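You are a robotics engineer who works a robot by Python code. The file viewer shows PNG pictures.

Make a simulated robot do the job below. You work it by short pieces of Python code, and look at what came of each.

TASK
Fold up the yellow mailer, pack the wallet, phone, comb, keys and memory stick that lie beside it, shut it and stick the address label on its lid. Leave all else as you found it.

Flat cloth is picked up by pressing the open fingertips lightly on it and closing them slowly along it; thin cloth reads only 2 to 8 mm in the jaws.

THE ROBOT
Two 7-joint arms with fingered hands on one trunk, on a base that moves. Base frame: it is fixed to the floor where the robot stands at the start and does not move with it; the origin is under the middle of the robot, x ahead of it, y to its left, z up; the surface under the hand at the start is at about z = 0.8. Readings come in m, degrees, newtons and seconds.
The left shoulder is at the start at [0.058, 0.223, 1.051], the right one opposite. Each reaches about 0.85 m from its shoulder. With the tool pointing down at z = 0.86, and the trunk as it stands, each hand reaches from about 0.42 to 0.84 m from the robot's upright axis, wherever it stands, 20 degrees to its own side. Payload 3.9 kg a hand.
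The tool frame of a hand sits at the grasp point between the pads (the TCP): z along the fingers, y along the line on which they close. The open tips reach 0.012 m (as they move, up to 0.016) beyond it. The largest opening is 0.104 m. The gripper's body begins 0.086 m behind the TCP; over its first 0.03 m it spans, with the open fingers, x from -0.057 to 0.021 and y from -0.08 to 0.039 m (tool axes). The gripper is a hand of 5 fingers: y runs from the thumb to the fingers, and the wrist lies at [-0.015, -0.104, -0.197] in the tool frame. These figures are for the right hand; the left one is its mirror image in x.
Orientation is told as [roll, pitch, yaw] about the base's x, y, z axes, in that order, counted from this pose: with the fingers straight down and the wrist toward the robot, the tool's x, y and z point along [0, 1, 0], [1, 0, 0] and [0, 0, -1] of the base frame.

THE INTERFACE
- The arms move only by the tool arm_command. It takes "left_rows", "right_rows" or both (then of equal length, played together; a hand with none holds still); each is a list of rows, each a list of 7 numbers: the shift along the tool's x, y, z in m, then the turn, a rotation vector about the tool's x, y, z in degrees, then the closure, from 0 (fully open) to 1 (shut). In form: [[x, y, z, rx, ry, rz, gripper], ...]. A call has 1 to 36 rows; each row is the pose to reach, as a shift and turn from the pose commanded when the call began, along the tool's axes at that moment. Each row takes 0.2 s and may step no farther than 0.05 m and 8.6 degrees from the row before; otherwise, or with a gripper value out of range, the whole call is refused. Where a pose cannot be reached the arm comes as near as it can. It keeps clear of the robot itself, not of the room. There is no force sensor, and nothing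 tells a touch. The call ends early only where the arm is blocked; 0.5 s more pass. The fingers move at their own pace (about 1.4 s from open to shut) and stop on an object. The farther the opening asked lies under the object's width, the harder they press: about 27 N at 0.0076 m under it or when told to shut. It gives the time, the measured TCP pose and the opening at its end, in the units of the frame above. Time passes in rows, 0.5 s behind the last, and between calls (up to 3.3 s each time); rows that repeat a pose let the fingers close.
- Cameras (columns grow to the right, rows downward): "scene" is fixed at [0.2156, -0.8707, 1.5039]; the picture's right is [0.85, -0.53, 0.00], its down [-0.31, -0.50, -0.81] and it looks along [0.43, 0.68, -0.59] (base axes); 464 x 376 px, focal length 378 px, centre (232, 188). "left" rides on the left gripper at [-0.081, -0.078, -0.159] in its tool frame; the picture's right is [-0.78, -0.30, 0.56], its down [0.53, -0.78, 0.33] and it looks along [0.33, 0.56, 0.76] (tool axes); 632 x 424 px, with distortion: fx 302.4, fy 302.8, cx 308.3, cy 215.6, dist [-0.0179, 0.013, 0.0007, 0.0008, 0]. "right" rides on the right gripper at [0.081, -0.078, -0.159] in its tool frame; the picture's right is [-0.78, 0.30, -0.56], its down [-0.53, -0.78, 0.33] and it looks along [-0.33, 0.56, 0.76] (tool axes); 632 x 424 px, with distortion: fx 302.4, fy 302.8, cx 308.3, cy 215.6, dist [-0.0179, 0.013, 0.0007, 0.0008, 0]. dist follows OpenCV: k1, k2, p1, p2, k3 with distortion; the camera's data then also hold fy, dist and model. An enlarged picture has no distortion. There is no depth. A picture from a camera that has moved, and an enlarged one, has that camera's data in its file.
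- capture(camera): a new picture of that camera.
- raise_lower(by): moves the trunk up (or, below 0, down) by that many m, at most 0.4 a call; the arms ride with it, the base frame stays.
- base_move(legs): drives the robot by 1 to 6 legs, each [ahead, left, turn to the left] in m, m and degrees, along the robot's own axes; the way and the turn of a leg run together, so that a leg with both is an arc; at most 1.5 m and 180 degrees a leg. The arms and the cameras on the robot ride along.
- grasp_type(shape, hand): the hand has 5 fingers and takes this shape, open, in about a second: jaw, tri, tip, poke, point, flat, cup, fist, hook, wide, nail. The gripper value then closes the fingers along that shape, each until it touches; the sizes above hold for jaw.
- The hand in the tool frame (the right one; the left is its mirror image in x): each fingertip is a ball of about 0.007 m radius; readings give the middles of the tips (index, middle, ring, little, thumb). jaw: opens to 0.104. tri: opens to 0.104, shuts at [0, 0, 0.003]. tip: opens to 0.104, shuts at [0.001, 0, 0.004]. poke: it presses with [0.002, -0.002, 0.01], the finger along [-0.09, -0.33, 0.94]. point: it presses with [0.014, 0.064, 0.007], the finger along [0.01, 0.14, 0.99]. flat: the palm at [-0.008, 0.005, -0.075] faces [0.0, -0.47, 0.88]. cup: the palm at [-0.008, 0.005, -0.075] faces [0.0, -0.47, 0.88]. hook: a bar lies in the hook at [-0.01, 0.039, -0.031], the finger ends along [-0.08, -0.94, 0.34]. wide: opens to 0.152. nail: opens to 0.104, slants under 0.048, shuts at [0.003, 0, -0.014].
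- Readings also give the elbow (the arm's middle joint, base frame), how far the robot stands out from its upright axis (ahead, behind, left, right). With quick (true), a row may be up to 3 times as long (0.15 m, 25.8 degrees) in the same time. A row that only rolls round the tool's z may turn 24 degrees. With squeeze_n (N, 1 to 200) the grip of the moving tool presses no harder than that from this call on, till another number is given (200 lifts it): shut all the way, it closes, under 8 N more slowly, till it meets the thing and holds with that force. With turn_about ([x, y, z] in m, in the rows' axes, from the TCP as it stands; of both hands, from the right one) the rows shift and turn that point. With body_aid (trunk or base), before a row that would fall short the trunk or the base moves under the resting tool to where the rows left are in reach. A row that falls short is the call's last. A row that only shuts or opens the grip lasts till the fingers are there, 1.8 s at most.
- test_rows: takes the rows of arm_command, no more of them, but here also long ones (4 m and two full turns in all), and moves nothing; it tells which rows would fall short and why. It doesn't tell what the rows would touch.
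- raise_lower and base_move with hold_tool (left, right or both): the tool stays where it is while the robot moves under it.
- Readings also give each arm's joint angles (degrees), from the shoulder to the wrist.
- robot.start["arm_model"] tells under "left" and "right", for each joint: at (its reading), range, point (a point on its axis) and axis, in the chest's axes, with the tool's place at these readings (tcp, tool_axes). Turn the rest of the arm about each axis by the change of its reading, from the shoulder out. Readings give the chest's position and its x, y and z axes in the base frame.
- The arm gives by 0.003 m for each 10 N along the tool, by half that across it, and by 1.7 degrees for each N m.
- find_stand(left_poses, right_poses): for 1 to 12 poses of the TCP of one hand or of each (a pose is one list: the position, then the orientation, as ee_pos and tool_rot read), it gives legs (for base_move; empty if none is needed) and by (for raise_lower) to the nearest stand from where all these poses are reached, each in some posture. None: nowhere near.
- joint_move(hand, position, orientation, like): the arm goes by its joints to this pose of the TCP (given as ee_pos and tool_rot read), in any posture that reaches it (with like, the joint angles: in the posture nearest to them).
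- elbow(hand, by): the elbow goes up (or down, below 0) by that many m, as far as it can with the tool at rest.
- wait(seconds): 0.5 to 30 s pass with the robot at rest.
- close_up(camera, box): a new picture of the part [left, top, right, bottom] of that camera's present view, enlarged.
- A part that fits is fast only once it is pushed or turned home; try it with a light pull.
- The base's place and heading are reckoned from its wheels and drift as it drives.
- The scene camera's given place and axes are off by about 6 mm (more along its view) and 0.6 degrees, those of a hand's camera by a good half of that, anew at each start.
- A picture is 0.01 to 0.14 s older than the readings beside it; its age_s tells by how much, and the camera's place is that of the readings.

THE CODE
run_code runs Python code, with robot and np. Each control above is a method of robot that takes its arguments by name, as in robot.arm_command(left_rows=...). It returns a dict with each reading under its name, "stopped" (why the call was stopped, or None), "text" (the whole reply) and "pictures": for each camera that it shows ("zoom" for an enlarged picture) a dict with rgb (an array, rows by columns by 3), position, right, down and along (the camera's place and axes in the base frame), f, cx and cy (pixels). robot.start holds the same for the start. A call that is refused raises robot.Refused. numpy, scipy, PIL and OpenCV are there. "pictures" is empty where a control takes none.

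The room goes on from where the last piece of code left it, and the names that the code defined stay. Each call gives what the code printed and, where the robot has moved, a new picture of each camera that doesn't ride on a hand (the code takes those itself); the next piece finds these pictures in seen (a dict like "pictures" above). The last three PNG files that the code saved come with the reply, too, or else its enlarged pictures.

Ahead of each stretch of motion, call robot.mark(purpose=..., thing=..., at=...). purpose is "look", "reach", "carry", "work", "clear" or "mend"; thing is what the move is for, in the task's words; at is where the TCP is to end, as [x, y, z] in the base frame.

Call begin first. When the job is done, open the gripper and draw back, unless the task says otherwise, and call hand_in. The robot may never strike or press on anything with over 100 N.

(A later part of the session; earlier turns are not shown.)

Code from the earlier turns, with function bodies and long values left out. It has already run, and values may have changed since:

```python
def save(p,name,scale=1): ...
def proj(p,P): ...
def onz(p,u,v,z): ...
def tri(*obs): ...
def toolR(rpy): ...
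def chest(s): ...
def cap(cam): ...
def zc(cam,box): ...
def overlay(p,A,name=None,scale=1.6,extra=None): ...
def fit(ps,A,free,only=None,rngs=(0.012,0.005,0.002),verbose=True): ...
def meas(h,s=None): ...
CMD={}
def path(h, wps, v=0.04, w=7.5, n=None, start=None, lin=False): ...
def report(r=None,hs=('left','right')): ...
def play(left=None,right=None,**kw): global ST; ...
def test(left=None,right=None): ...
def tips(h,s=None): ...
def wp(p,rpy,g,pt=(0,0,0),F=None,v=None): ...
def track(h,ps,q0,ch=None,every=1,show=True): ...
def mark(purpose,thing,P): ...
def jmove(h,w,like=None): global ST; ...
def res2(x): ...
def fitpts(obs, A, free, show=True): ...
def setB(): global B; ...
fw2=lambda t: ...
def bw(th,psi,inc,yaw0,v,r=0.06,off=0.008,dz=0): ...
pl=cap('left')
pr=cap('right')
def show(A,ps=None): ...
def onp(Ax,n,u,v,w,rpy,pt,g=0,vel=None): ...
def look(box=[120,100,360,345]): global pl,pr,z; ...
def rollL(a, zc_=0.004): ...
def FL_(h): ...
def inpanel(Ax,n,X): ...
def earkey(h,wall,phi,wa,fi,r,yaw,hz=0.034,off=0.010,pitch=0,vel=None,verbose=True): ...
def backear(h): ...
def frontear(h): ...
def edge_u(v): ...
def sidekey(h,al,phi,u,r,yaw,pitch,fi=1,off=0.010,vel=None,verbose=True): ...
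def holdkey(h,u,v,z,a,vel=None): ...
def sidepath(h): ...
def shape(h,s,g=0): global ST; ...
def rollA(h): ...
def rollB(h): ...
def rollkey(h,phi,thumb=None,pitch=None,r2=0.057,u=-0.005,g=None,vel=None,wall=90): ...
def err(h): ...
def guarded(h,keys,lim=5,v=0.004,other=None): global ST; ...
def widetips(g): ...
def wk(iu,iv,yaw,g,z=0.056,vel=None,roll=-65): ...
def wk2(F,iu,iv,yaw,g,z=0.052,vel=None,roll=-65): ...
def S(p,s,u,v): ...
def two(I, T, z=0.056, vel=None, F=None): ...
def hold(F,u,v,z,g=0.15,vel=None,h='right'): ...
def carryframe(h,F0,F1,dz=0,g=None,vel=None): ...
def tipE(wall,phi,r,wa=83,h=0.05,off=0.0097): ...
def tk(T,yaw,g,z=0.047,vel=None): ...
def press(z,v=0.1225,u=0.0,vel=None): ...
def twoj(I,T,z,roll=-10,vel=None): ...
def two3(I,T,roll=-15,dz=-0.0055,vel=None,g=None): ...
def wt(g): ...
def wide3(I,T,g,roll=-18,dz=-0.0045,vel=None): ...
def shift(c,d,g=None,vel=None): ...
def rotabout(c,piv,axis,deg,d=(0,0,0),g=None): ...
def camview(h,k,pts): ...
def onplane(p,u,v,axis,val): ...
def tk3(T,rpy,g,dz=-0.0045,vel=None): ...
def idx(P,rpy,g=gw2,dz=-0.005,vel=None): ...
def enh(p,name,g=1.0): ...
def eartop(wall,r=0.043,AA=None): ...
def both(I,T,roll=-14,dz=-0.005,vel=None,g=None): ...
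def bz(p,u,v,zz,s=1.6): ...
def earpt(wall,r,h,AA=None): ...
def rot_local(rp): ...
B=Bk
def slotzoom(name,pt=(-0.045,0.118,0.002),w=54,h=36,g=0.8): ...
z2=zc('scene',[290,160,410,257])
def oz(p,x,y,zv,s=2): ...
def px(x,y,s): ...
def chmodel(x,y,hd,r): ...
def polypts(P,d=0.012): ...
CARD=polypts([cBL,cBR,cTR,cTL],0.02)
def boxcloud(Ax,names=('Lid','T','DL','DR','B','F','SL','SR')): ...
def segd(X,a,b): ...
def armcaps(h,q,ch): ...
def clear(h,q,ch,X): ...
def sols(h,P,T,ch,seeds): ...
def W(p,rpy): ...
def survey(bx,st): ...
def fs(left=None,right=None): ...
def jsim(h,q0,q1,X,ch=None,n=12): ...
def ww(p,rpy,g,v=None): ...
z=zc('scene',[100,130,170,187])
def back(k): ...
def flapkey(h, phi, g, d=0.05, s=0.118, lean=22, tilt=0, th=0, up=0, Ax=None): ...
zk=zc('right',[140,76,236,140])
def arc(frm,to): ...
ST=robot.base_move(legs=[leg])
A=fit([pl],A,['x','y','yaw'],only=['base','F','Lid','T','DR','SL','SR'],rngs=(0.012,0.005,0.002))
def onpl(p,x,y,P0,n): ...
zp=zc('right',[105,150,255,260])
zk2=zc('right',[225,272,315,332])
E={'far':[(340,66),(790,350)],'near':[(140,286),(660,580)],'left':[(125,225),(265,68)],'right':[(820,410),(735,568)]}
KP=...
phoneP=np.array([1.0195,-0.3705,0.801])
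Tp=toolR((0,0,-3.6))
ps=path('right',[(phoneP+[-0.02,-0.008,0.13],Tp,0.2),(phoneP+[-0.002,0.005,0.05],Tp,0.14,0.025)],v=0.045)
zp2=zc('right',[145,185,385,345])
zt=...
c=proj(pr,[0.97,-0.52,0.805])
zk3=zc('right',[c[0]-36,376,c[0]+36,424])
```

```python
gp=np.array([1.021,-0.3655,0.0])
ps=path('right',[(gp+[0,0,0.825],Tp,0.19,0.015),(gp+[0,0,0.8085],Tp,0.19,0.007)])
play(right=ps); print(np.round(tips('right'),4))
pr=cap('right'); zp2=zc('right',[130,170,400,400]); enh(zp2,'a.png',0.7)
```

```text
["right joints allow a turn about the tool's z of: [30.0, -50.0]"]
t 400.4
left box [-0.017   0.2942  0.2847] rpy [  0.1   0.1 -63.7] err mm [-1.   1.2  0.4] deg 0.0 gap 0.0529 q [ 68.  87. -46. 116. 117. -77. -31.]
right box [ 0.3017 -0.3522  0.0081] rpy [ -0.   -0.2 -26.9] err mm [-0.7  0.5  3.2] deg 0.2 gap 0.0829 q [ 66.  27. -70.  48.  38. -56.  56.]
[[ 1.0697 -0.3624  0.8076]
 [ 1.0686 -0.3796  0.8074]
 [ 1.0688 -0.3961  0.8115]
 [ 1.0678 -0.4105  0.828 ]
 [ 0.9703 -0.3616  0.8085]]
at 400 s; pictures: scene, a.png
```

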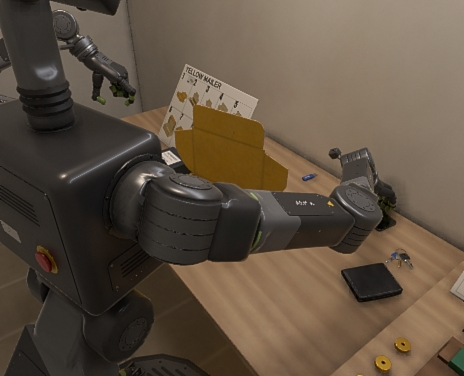

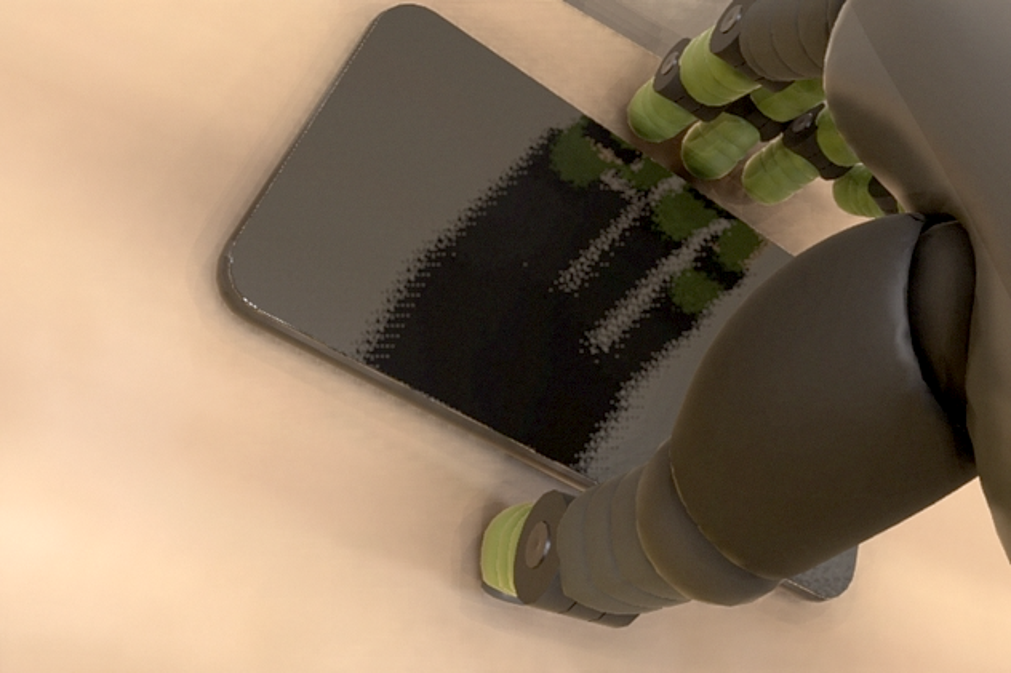

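```python
P=gp+[0,0,0.8068]
play(right=[(P,Tp,0.19),(P,Tp,1.0)],squeeze_n=15); print(np.round(tips('right'),4))
mark('carry','phone',B.w((0.0,0.02,0.012)))
play(right=[(P+[-0.001*i,0,d],Tp,1.0) for i,d in enumerate((0.004,0.012,0.022,0.034))]); print(np.round(tips('right'),4))
pr=cap('right'); zp2=zc('right',[130,170,400,400]); enh(zp2,'a.png',0.7); z=zc('scene',[330,180,430,261]); save(z,'c.png',2)
```

```text
["right joints allow a turn about the tool's z of: [40.0, -50.0]"]
t 401.8
left box [-0.017   0.2942  0.2846] rpy [  0.1   0.1 -63.7] err mm [-1.1  1.2  0.3] deg 0.0 gap 0.0529 q [ 68.  87. -46. 116. 117. -77. -31.]
right box [ 0.3035 -0.3511  0.0071] rpy [  0.   -0.3 -26.8] err mm [1.  1.6 3.9] deg 0.4 gap 0.0693 q [ 66.  27. -70.  48.  38. -55.  56.]
[[ 1.0644 -0.3604  0.8068]
 [ 1.063  -0.3771  0.8077]
 [ 1.0617 -0.3934  0.8115]
 [ 1.0559 -0.4082  0.8212]
 [ 0.9773 -0.3606  0.8076]]
["right joints allow a turn about the tool's z of: [40.0, -60.0]"]
t 403.0
left box [-0.0165  0.294   0.2845] rpy [  0.1   0.1 -63.7] err mm [-0.5  1.   0.2] deg 0.0 gap 0.0529 q [ 68.  87. -47. 116. 117. -77. -31.]
right box [ 0.2993 -0.3514  0.042 ] rpy [  0.1  -0.1 -26.9] err mm [-0.4  0.2  4.8] deg 0.2 gap 0.0664 q [ 69.  30. -72.  53.  40. -60.  56.]
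[[ 1.0596 -0.3624  0.8415]
 [ 1.0586 -0.3797  0.8414]
 [ 1.0544 -0.3948  0.8453]
 [ 1.0529 -0.4101  0.8582]
 [ 0.9767 -0.3624  0.8423]]
at 403 s; pictures: scene, a.png, c.png
```

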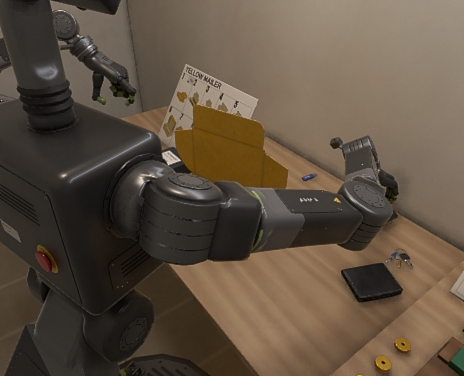

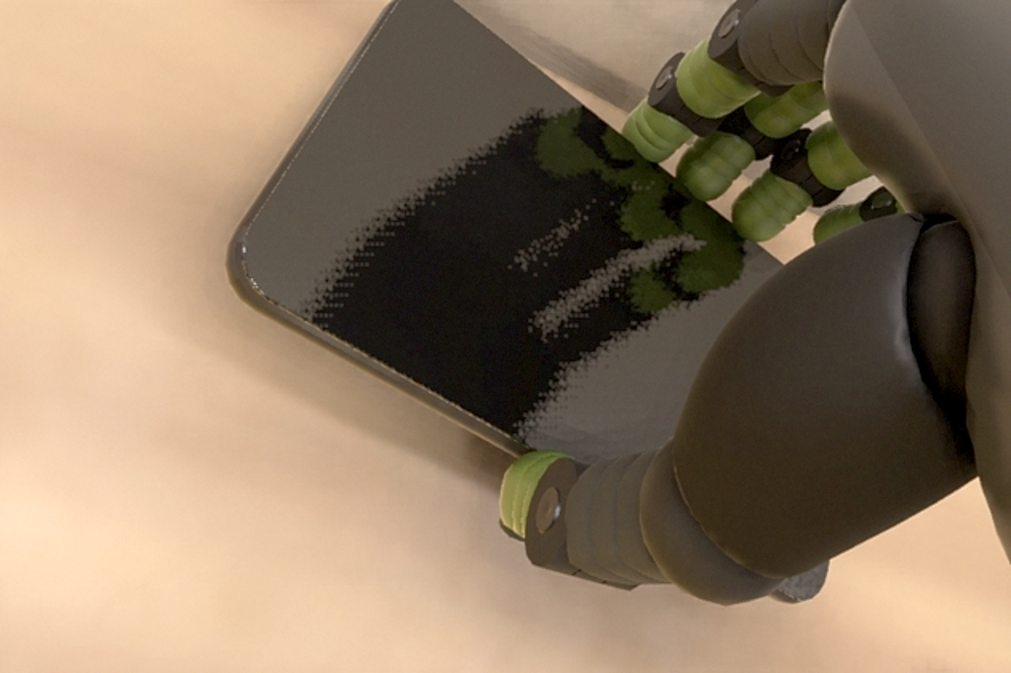

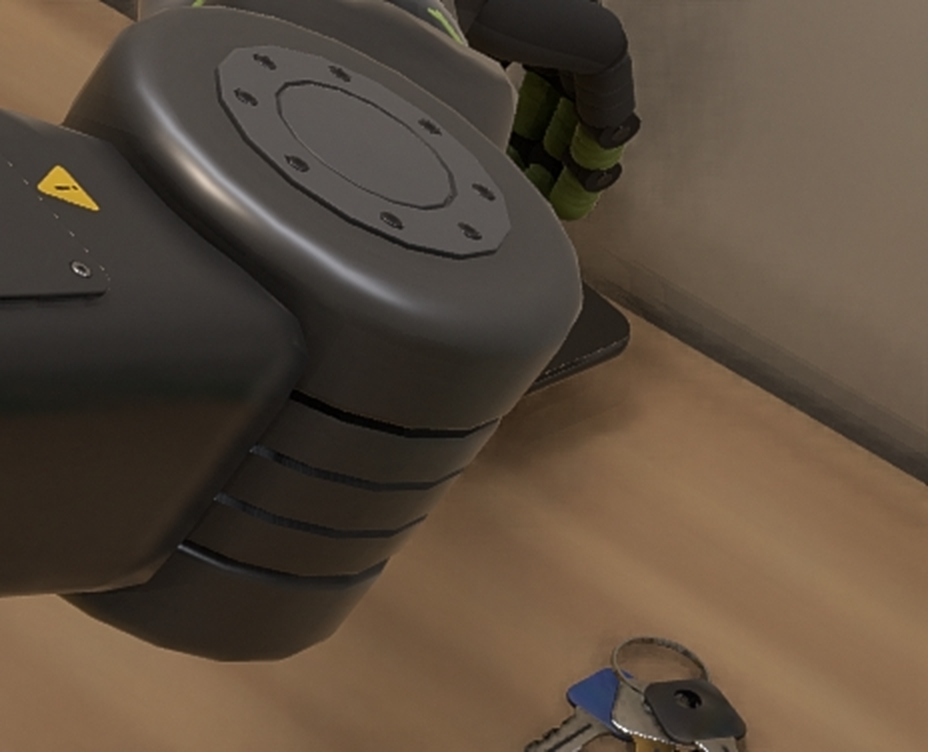

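```python
zp3=zc('right',[130,170,400,400]); enh(zp3,'a.png',0.7)
print(np.abs(zp3['rgb'].astype(float)-zp2['rgb']).mean())
ch=chest(ST); X=np.r_[boxcloud(A),CARD]
ps=path('right',[wp((0.2,-0.36,0.05),(0,0,-22),1.0,v=0.03),wp((0.05,-0.33,0.085),(0,0,-12),1.0),wp((-0.01,-0.2,0.125),(0,0,-4),1.0),wp((-0.005,-0.03,0.125),(0,0,0),1.0),wp((0.0,0.02,0.105),(0,0,0),1.0,v=0.02)],v=0.038,w=5)
qs=track('right',ps,ST['right_joint angles'],every=3)
print([clear('right',q,ch,X) for q in qs[::2]]); print([np.round(B.b(p[0]),3).tolist() for p in ps]); test(right=ps+[wp((0.0,0.02,0.015),(0,0,0),1.0)])
```

```text
1.7215578239474028
0 [ 67.  36. -72.  62.  40. -61.  58.] err 0.000 0.0 margin 54 elbow [-0.11 -0.42  0.28] wrist [ 0.17 -0.33  0.24]
3 [ 62.  52. -72.  91.  39. -66.  65.] err 0.000 0.0 margin 49 elbow [-0.18 -0.49  0.28] wrist [ 0.08 -0.34  0.25]
6 [ 58.  67. -72. 119.  38. -69.  71.] err 0.000 0.0 margin 25 elbow [-0.25 -0.54  0.31] wrist [-0.03 -0.33  0.28]
9 [ 59.  65. -72. 136.  37. -82.  77.] err 0.000 0.0 margin 8 elbow [-0.24 -0.54  0.31] wrist [-0.1  -0.26  0.31]
12 [  63.   43.  -75.  138.   34. -100.   85.] err 0.000 0.0 margin 6 elbow [-0.14 -0.46  0.27] wrist [-0.12 -0.16  0.32]
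15 [  66.   20.  -79.  126.   32. -108.   89.] err 0.000 0.0 margin 7 elbow [-0.08 -0.34  0.25] wrist [-0.11 -0.05  0.32]
18 [  65.   10.  -83.  116.   29. -107.   90.] err 0.000 0.0 margin 8 elbow [-0.07 -0.29  0.24] wrist [-0.1   0.01  0.3 ]
[(0.124, 'fore2'), (0.095, 'cam'), (0.052, 'cam'), (0.075, 'cam'), (0.112, 'hand'), (0.083, 'hand'), (0.076, 'hand'), (0.066, 'hand'), (0.061, 'hand'), (0.058, 'hand')]
[[0.273, -0.357, 0.04], [0.244, -0.36, 0.043], [0.214, -0.361, 0.048], [0.181, -0.358, 0.053], [0.144, -0.353, 0.061], [0.106, -0.347, 0.069], [0.07, -0.337, 0.079], [0.041, -0.325, 0.088], [0.019, -0.299, 0.101], [0.004, -0.262, 0.114], [-0.006, -0.224, 0.123], [-0.012, -0.188, 0.125], [-0.013, -0.149, 0.125], [-0.012, -0.107, 0.125], [-0.009, -0.068, 0.125], [-0.006, -0.036, 0.125], [-0.004, -0.013, 0.123], [-0.002, 0.006, 0.115], [-0.0, 0.02, 0.105]]
20 rows: every row is in reach
right fingertips at the last pose, as now bent (base frame): [[0.631, -0.121, 0.817], [0.638, -0.137, 0.817], [0.64, -0.153, 0.821], [0.646, -0.167, 0.834], [0.556, -0.159, 0.818]]
at 403 s; pictures: scene, a.png
```

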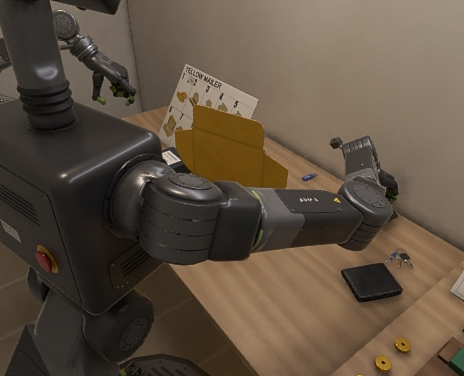

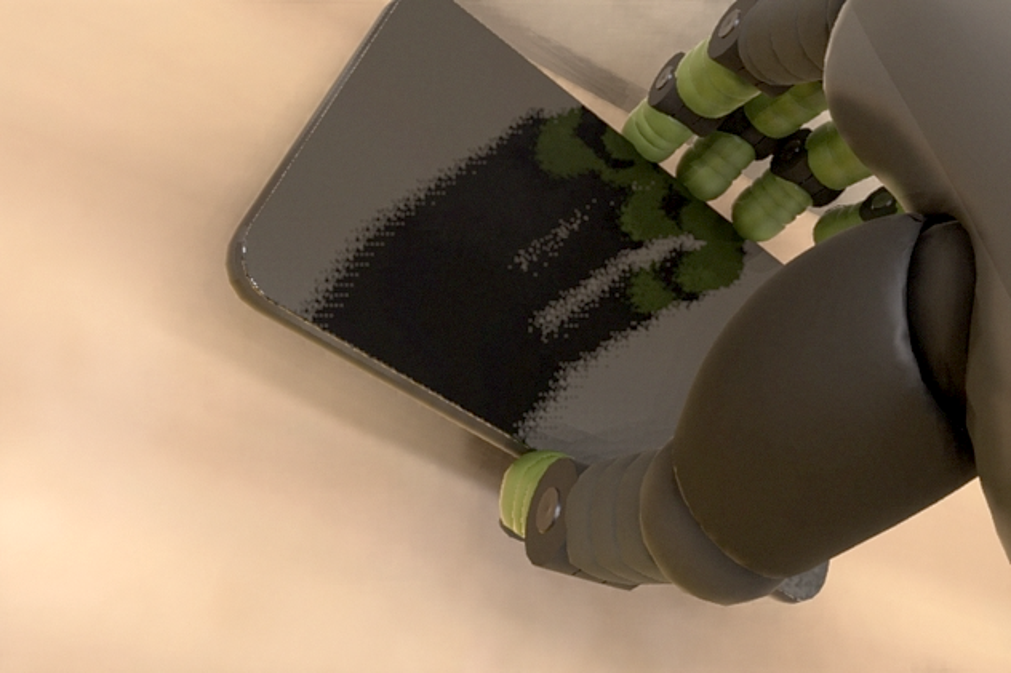

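```python
play(right=ps); print(ST['right_fingertips'],ST['right_elbow'])
look([150,130,290,243]); overlay(pl,A,'a.png'); overlay(pr,A,'b.png')
```

```text
["right joints allow a turn about the tool's z of: [80.0, -250.0]"]
t 407.5
left box [-0.0181  0.2939  0.2852] rpy [  0.1   0.1 -63.7] err mm [-2.1  0.9  0.9] deg 0.0 gap 0.0529 q [ 68.  87. -46. 116. 117. -77. -31.]
right box [-0.0035  0.023   0.1076] rpy [0.1 0.2 0.1] err mm [-3.5  3.   2.6] deg 0.3 gap 0.0664 q [  70.   10.  -87.  117.   33. -104.   96.]
[[0.0056, 0.0417, 0.0042], [-0.0109, 0.0419, 0.0047], [-0.0282, 0.0365, 0.0003], [-0.0423, 0.038, -0.0126], [0.0001, -0.0406, 0.0018]] [0.6683, -0.4548, 1.0722]
at 407 s; pictures: scene, a.png, b.png
```

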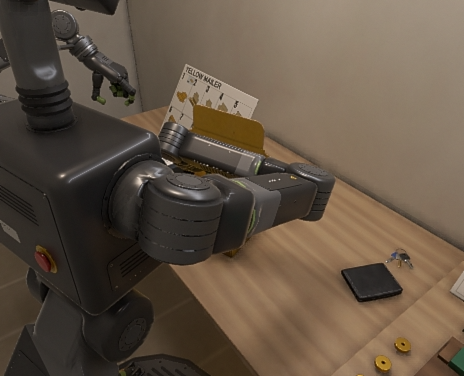

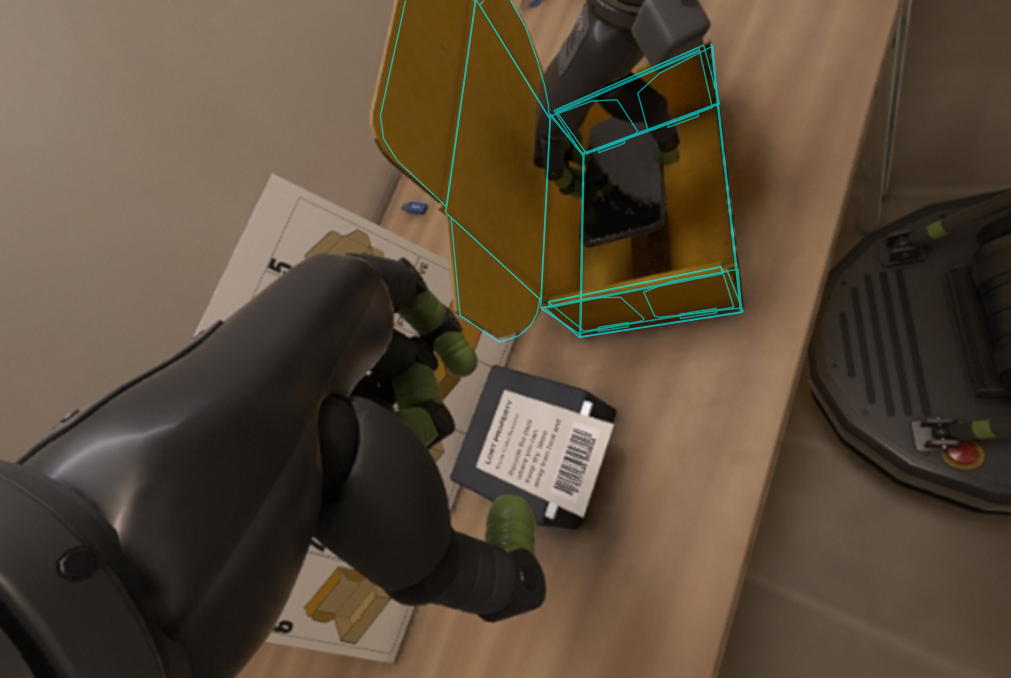

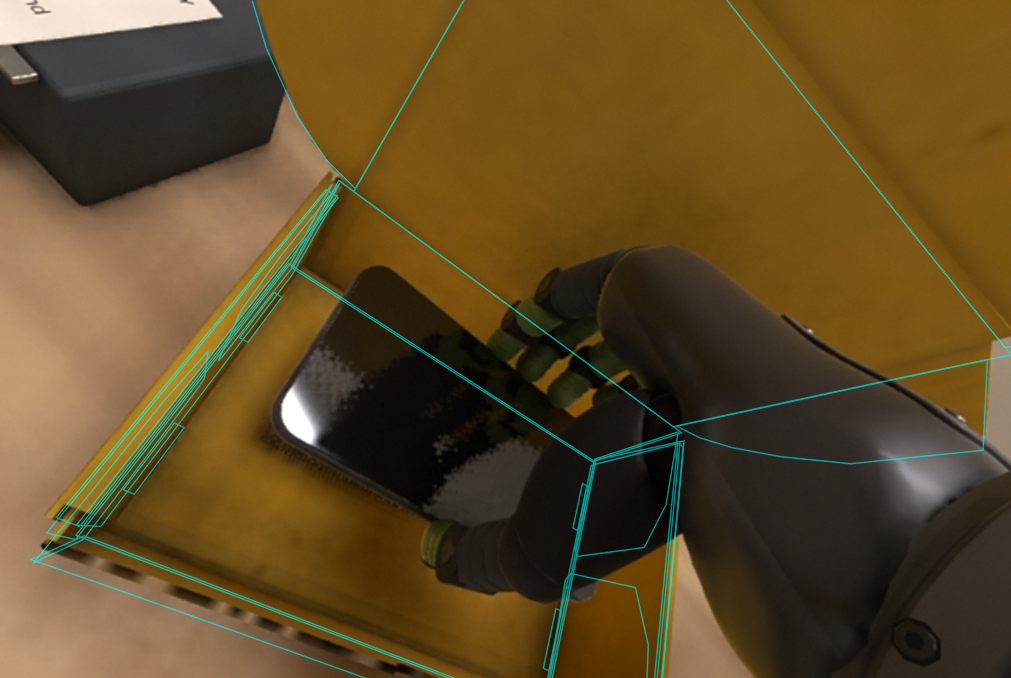

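```python
A=fit([pl,pr],A,['x','y','yaw','F','B','Lid'],only=['base','F','Lid','T','DL','DR','SL'],rngs=(0.01,0.005,0.002)); setB()
overlay(pl,A,'a.png'); overlay(pr,A,'b.png'); report()
c=proj(pl,meas('right')[0]); zl=zc('left',[c[0]-66,c[1]-44,c[0]+66,c[1]+44]); enh(zl,'c.png',0.6)
```

```text
{'x': 0.6044, 'y': -0.1656, 'yaw': 23.4777, 'F': 88.3897, 'B': 86.5357, 'Lid': 2.402} n 115 med mm 0.30
left box [-0.0169  0.2978  0.2852] rpy [  0.1   0.1 -63.8] err mm [-2.1  0.9  0.9] deg 0.0 gap 0.0529 q [ 68.  87. -46. 116. 117. -77. -31.]
right box [-0.0028  0.0269  0.1076] rpy [0.1 0.2 0. ] err mm [-3.5  3.   2.6] deg 0.3 gap 0.0664 q [  70.   10.  -87.  117.   33. -104.   96.]
at 407 s; pictures: a.png, b.png, c.png
```

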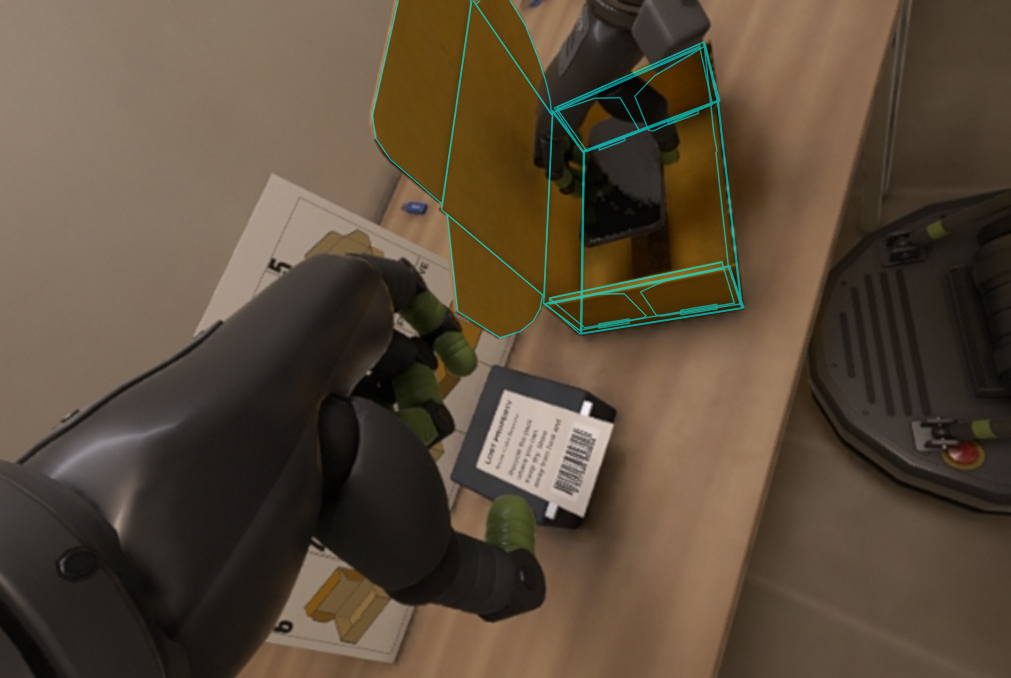

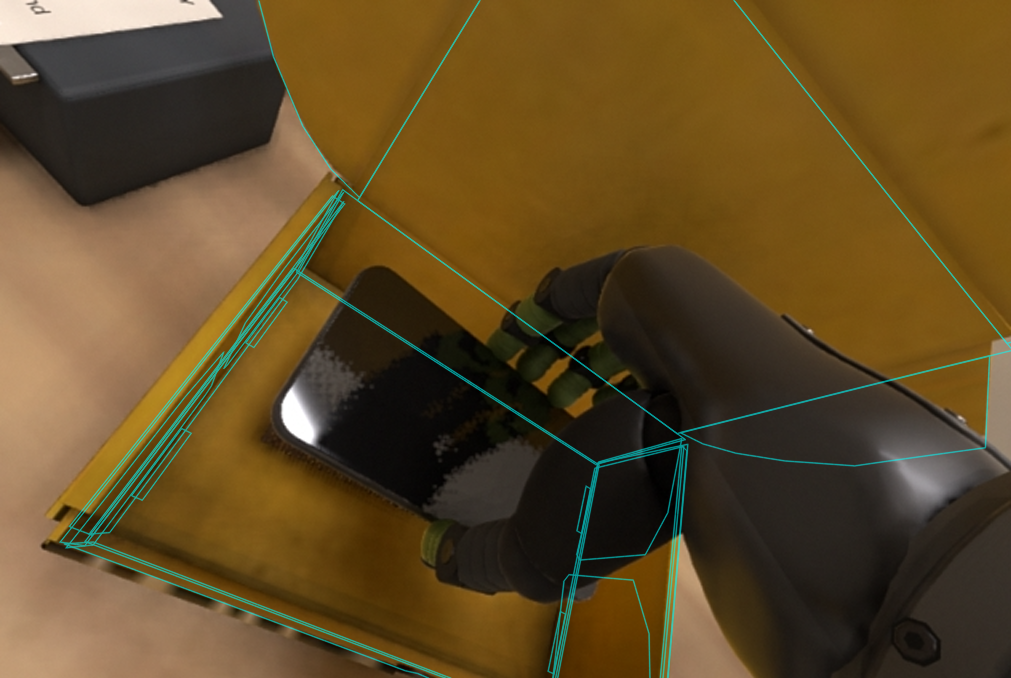

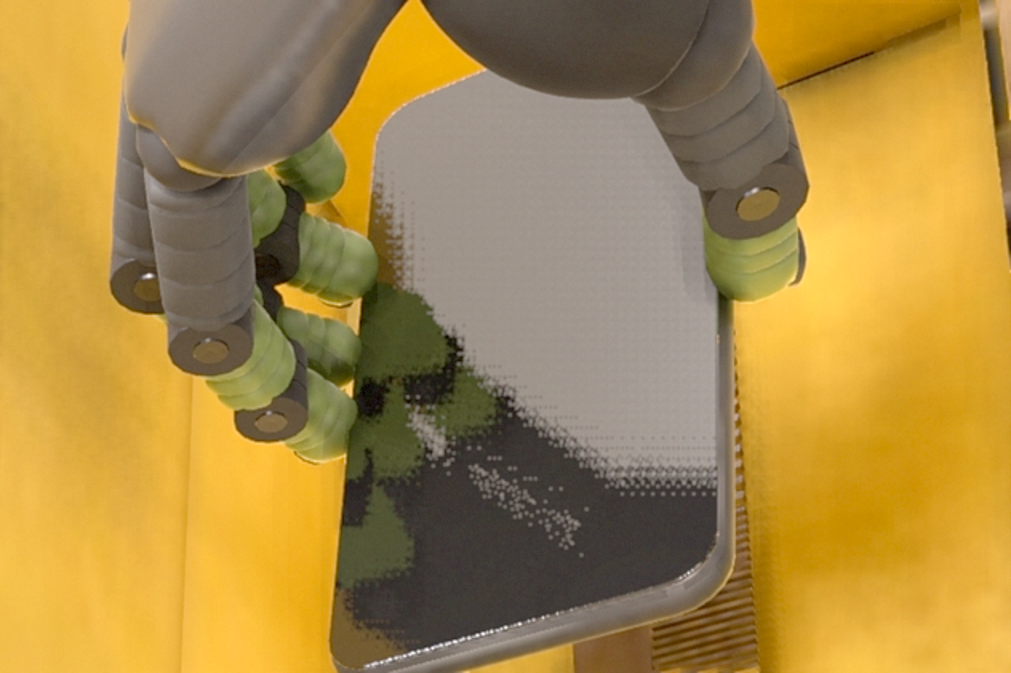

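```python
ps=path('right',[wp((0.003,0.016,0.04),(0,0,0),1.0,v=0.022),wp((0.003,0.015,0.0125),(0,0,0),1.0,v=0.008)])
play(right=ps); print(B.b(tips('right')))
c=CMD['right']; mark('clear','phone',B.w((0,0.0,0.13)))
play(right=[(c[0],c[1],0.21)],squeeze_n=200); print(B.b(tips('right')))
look([150,130,290,243]); enh(pr,'b.png',0.7)
c=proj(pl,meas('right')[0]); zl=zc('left',[c[0]-99,c[1]-66,c[0]+99,c[1]+66]); enh(zl,'c.png',0.6)
```

```text
["right joints allow a turn about the tool's z of: [80.0, -80.0]"]
t 409.3
left box [-0.017   0.2987  0.2847] rpy [  0.2   0.  -63.8] err mm [-2.2  1.8  0.4] deg 0.1 gap 0.0529 q [ 68.  87. -46. 116. 117. -77. -31.]
right box [-0.0002  0.017   0.0198] rpy [ 0.3 -0.5  0. ] err mm [-3.2  2.   7.3] deg 0.6 gap 0.0606 q [ 63.  13. -96. 112.  23. -94.  98.]
[[ 0.0394  0.023   0.0162]
 [ 0.041   0.0063  0.0164]
 [ 0.0332 -0.01    0.0194]
 [ 0.0355 -0.0252  0.0326]
 [-0.0366  0.018   0.0154]]
["right joints allow a turn about the tool's z of: [80.0, -80.0]"]
t 410.6
left box [-0.0167  0.2986  0.2848] rpy [  0.2   0.  -63.8] err mm [-1.9  1.7  0.5] deg 0.1 gap 0.0529 q [ 68.  87. -46. 116. 117. -77. -31.]
right box [0.0001 0.0146 0.0172] rpy [-0.  -0.8 -0.1] err mm [-2.9 -0.4  4.7] deg 0.8 gap 0.0884 q [ 63.  13. -96. 112.  22. -94.  98.]
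[[ 0.0543  0.0203  0.0138]
 [ 0.0563  0.0035  0.0136]
 [ 0.0496 -0.0131  0.0181]
 [ 0.0491 -0.0273  0.0328]
 [-0.0488  0.0144  0.0137]]
at 411 s; pictures: scene, b.png, c.png
```

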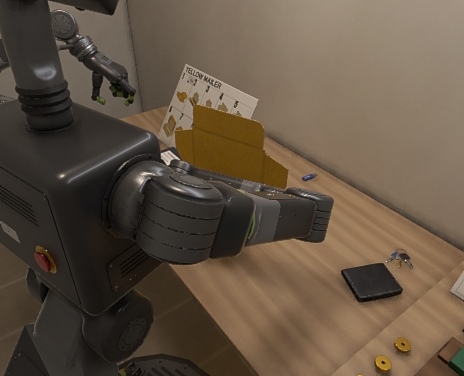

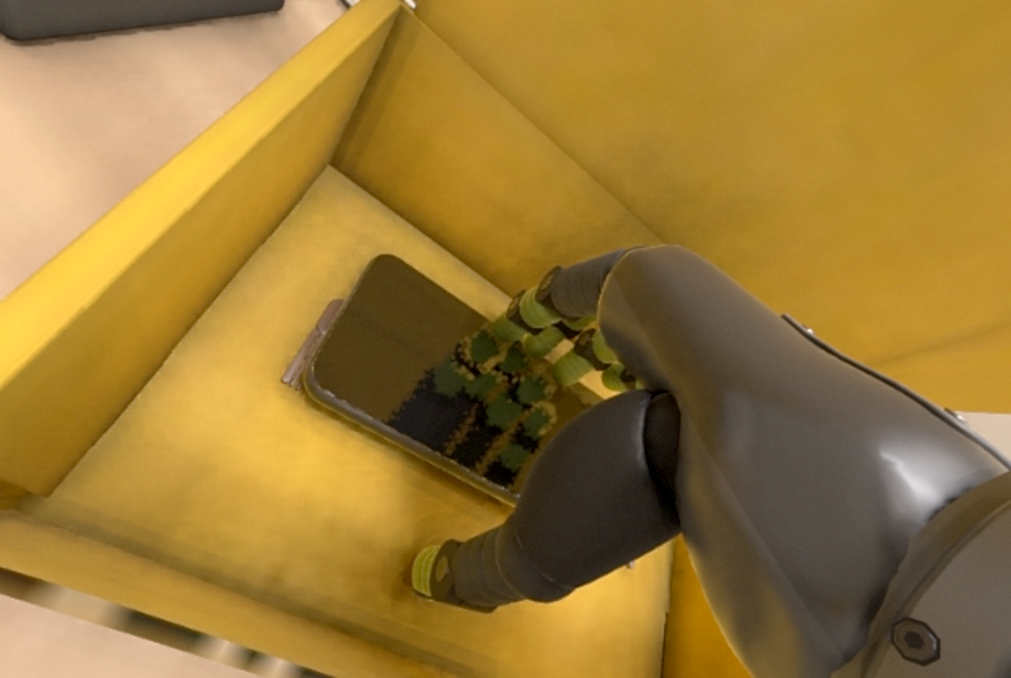

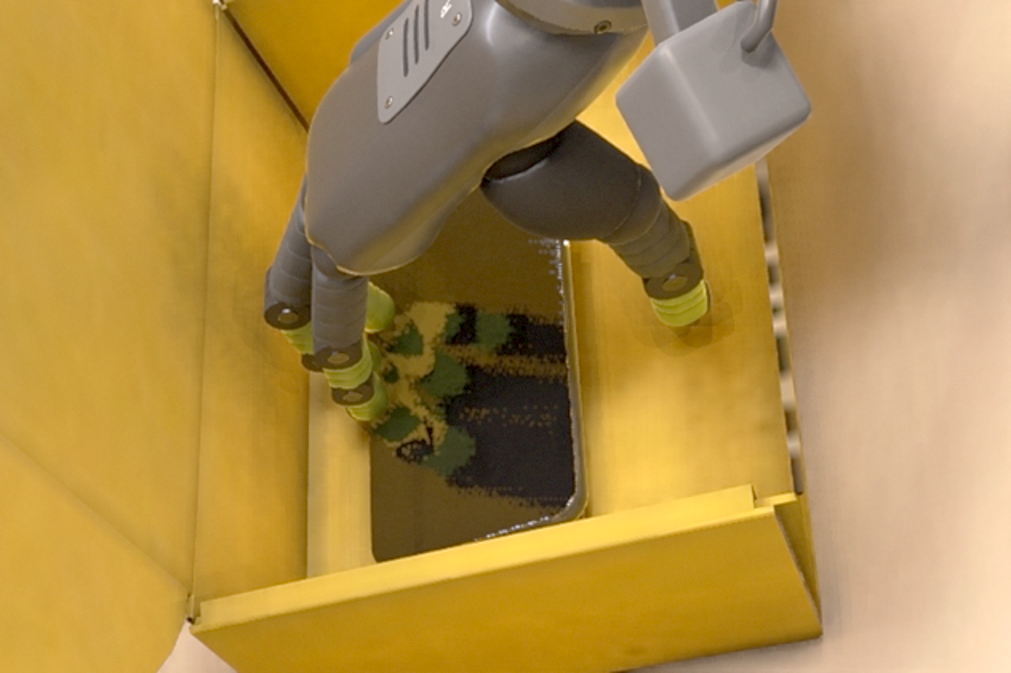

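```python
walP=np.array([0.818,-0.553,0.801]); Tw=toolR((0,0,70))
mark('reach','wallet',walP+[0,0,0.013])
ps=path('right',[wp((0.001,0.015,0.05),(0,0,0),0.22,v=0.025),wp((-0.005,0.0,0.115),(0,0,2),0.22),wp((-0.012,-0.2,0.13),(0,0,22),0.15),(walP+[-0.01,0.02,0.095],Tw,0.0),(walP+[0,0,0.07],Tw,0.0,0.025)],v=0.048)
qs=track('right',ps,ST['right_joint angles'],every=3); X=np.r_[boxcloud(A),CARD]
print([clear('right',q,chest(ST),X)[0] for q in qs]); test(right=ps)
```

```text
0 [ 64.  13. -95. 112.  25. -95.  96.] err 0.000 0.0 margin 20 elbow [-0.08 -0.3   0.24] wrist [-0.1   0.    0.23]
3 [  72.   18.  -86.  124.   35. -101.   92.] err 0.000 0.0 margin 14 elbow [-0.07 -0.33  0.28] wrist [-0.11 -0.03  0.32]
6 [ 73.  47. -84. 137.  40. -82.  73.] err 0.000 0.0 margin 7 elbow [-0.14 -0.47  0.31] wrist [-0.11 -0.17  0.33]
9 [ 73.  76. -84. 132.  59. -52.  34.] err 0.000 0.0 margin 12 elbow [-0.28 -0.55  0.36] wrist [-0.09 -0.32  0.32]
12 [ 71.  83. -83. 108.  99. -43. -25.] err 0.000 0.0 margin 36 elbow [-0.32 -0.56  0.37] wrist [-0.04 -0.46  0.3 ]
15 [ 67.  81. -83.  93. 115. -45. -52.] err 0.000 0.0 margin 49 elbow [-0.31 -0.56  0.36] wrist [-0.02 -0.53  0.26]
[0.045, 0.061, 0.064, 0.069, 0.071, 0.072, 0.074, 0.076, 0.084, 0.101, 0.127, 0.158, 0.189, 0.215, 0.233, 0.244]
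16 rows: every row is in reach
right fingertips at the last pose, as now bent (base frame): [[0.829, -0.502, 0.868], [0.846, -0.505, 0.868], [0.859, -0.516, 0.872], [0.873, -0.521, 0.887], [0.8, -0.6, 0.869]]
at 411 s; pictures: scene
```

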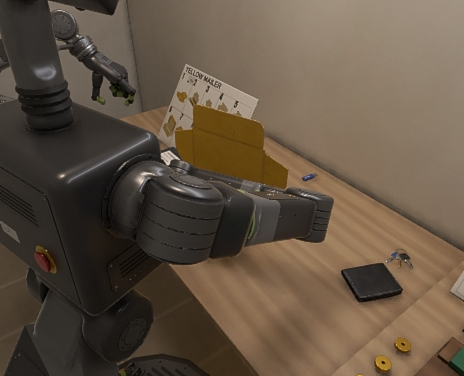

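```python
play(right=ps); print(ST['right_elbow'])
look([310,200,464,325]); enh(pr,'b.png',0.8); save(z,'c.png',2)
c=proj(pl,B.w((0,0,0.03))); zl=zc('left',[c[0]-135,c[1]-90,c[0]+135,c[1]+90]); overlay(zl,A,'a.png')
```

```text
["right joints allow a turn about the tool's z of: [190.0, -140.0]"]
t 415.4
left box [-0.0173  0.2962  0.2858] rpy [  0.2   0.1 -63.8] err mm [-2.5 -0.7  1.5] deg 0.1 gap 0.0529 q [ 68.  87. -47. 116. 117. -76. -31.]
right box [ 0.0412 -0.4385  0.068 ] rpy [-0.2  0.  46.6] err mm [-0.4  1.9  0.6] deg 0.2 gap 0.1011 q [ 65.  81. -82.  94. 114. -45. -51.]
[0.549, -0.8058, 1.1619]
at 415 s; pictures: scene, b.png, c.png, a.png
```

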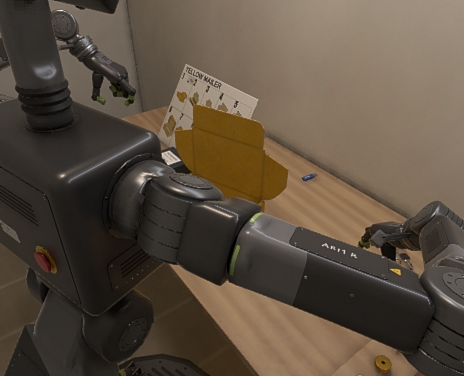

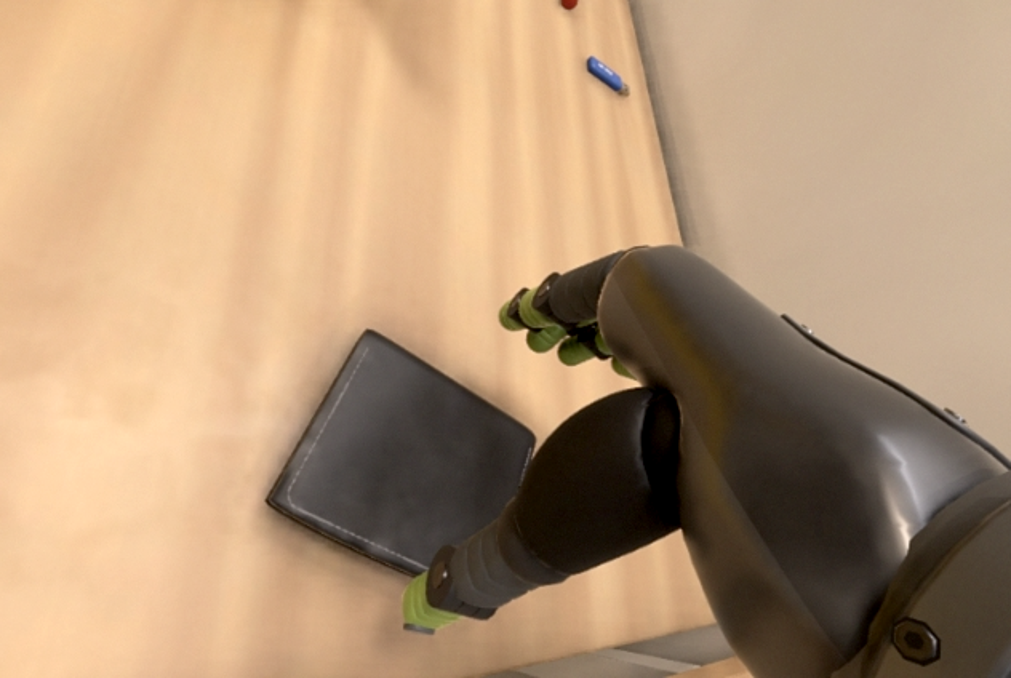

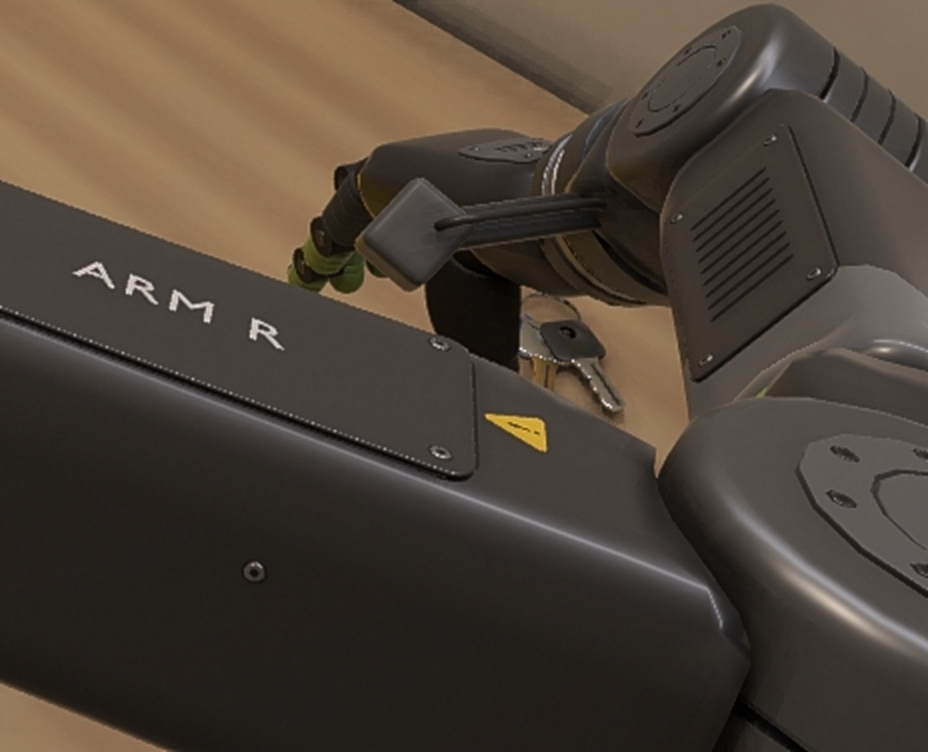

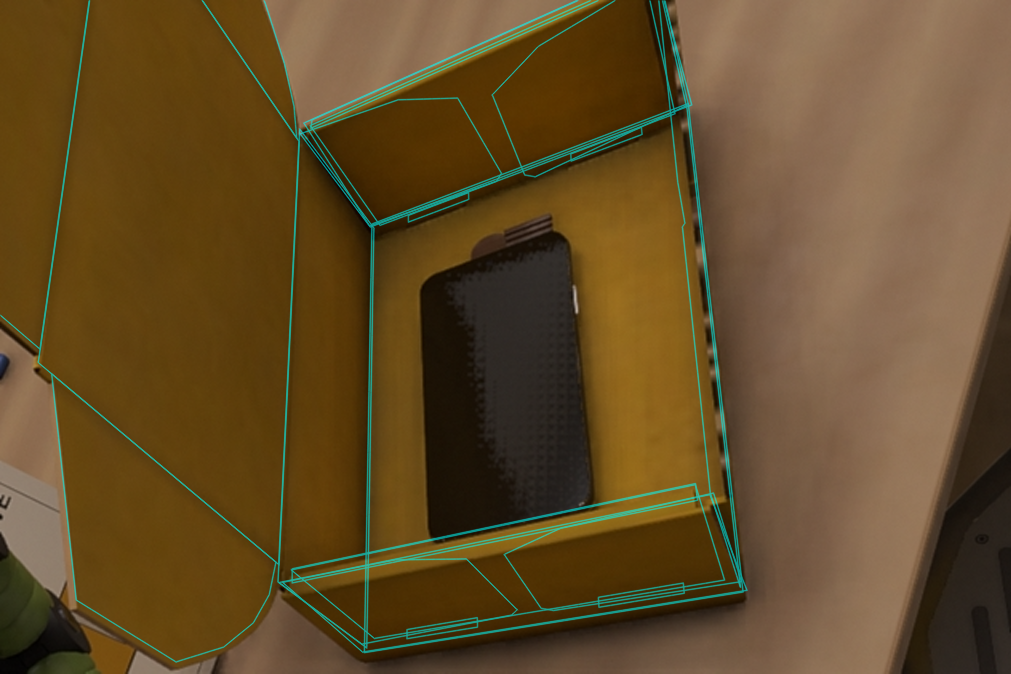

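```python
A.update(x=0.6034,y=-0.1605,yaw=23.4,F=83,B=86,Lid=3.5)
A=fit([zl],A,['x','y','yaw','F','B','Lid'],only=['base','F','B','Lid','DL','SL','SR'],rngs=(0.004,0.002)); setB(); overlay(zl,A,'a.png')
print('phone',[np.round(B.b(onz(zl,*px(x,y,1.6),A['z']+0.012)),3) for x,y in [(420,280),(568,226),(594,505),(430,542)]])
zw2=zc('right',[150,195,375,345+0]); zw2=zc('right',[140,195,395,365]); enh(zw2,'b.png',0.7)
for x,y,h_ in [(367,329,0.012),(536,436,0.012),(266,499,0.016),(410,575,0.016)]: print(np.round(onz(pr,*px(x,y,1.6),0.8005+h_),4))
print('t2 edge',onz(pr,*px(730,658,1.6),0.865))
print('stick',onz(pr,*px(600,68,1.6),0.808))
```

```text
{'x': 0.604, 'y': -0.1614, 'yaw': 23.7463, 'F': 83.485, 'B': 87.6662, 'Lid': 1.4614} n 59 med mm 0.34
phone [array([ 0.045, -0.07 ,  0.012]), array([-0.027, -0.071,  0.012]), array([-0.03 ,  0.077,  0.012]), array([0.041, 0.078, 0.012])]
[ 0.7829 -0.4935  0.8125]
[ 0.8878 -0.5313  0.8125]
[ 0.7513 -0.5764  0.8165]
[ 0.8142 -0.6028  0.8165]
t2 edge [ 0.9612 -0.6373  0.865 ]
stick [ 0.9832 -0.1437  0.808 ]
at 415 s; pictures: a.png, b.png
```

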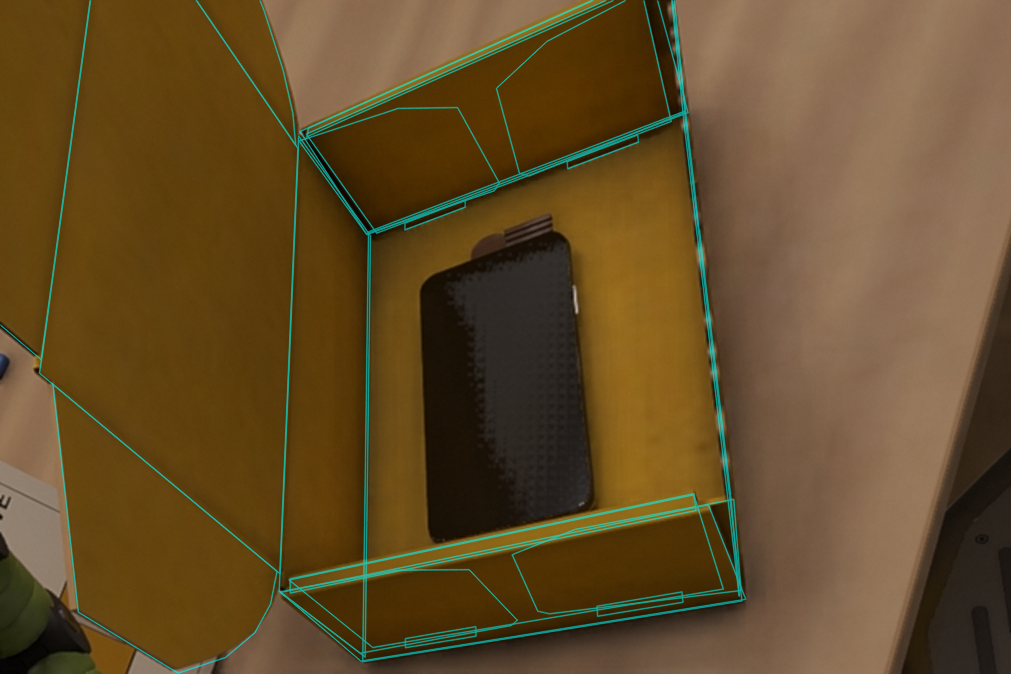

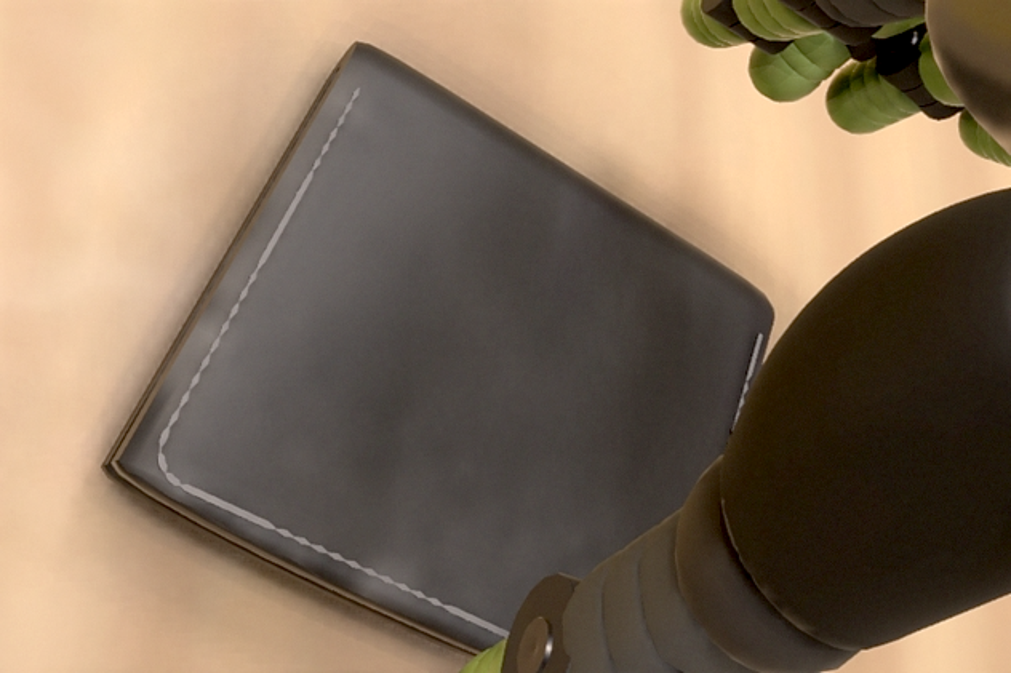

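```python
Tw=toolR((0,0,69.5)); gp=np.array([0.8148,-0.5535,0])
ps=path('right',[(gp+[0,0,0.84],Tw,0.0,0.018),(gp+[0,0,0.8115],Tw,0.0,0.009)])
play(right=ps); print(np.round(tips('right'),4))
pr=cap('right'); enh(pr,'a.png',0.8)
e=meas('right')[0]-CMD['right'][0]
if abs(e[2])<0.004:
    c=CMD['right']; play(right=[(c[0],Tw,1.0)],squeeze_n=15)
    mark('carry','wallet',B.w((0.003,0.035,0.025)))
    play(right=[(c[0]+[0,0.001*i,d],Tw,1.0) for i,d in enumerate((0.006,0.018,0.034))])
    pr=cap('right'); enh(pr,'b.png',0.8); print(ST['right_fingertips'])
```

```text
["right joints allow a turn about the tool's z of: [10.0, -140.0]"]
t 416.8
left box [-0.0171  0.2922  0.286 ] rpy [  0.2   0.1 -64. ] err mm [-2.4 -0.7  1.7] deg 0.1 gap 0.0529 q [ 68.  87. -47. 116. 117. -77. -31.]
right box [ 0.0352 -0.4434  0.009 ] rpy [-0.1  0.  45.8] err mm [0.1 0.4 1.1] deg 0.1 gap 0.1012 q [ 63.  78. -88.  90. 118. -37. -58.]
[[ 0.8299 -0.4953  0.8101]
 [ 0.8454 -0.5029  0.8085]
 [ 0.8609 -0.5061  0.8126]
 [ 0.8748 -0.5146  0.8315]
 [ 0.794  -0.6081  0.8101]]
["right joints allow a turn about the tool's z of: [10.0, -140.0]"]
t 418.2
left box [-0.0171  0.2922  0.2858] rpy [  0.2   0.1 -64. ] err mm [-2.4 -0.7  1.5] deg 0.1 gap 0.0529 q [ 68.  87. -47. 116. 117. -77. -31.]
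right box [ 0.0345 -0.444   0.0105] rpy [-0.1  0.1 45.8] err mm [-0.6 -0.2  2.6] deg 0.1 gap 0.0885 q [ 63.  78. -88.  90. 118. -37. -58.]
["right joints allow a turn about the tool's z of: [20.0, -140.0]"]
t 419.2
left box [-0.0173  0.2924  0.2859] rpy [  0.2   0.1 -64. ] err mm [-2.5 -0.5  1.6] deg 0.1 gap 0.0529 q [ 68.  87. -47. 116. 117. -77. -31.]
right box [ 0.0347 -0.4427  0.0442] rpy [-0.2  0.1 45.8] err mm [-1.2 -0.7  2.3] deg 0.2 gap 0.0886 q [ 66.  81. -87.  94. 115. -41. -53.]
[[0.0061, 0.051, 0.004], [-0.0107, 0.0511, 0.0045], [-0.0275, 0.0505, 0.0009], [-0.0435, 0.0478, -0.0138], [0.0, -0.049, 0.0038]]
at 419 s; pictures: scene, a.png, b.png
```

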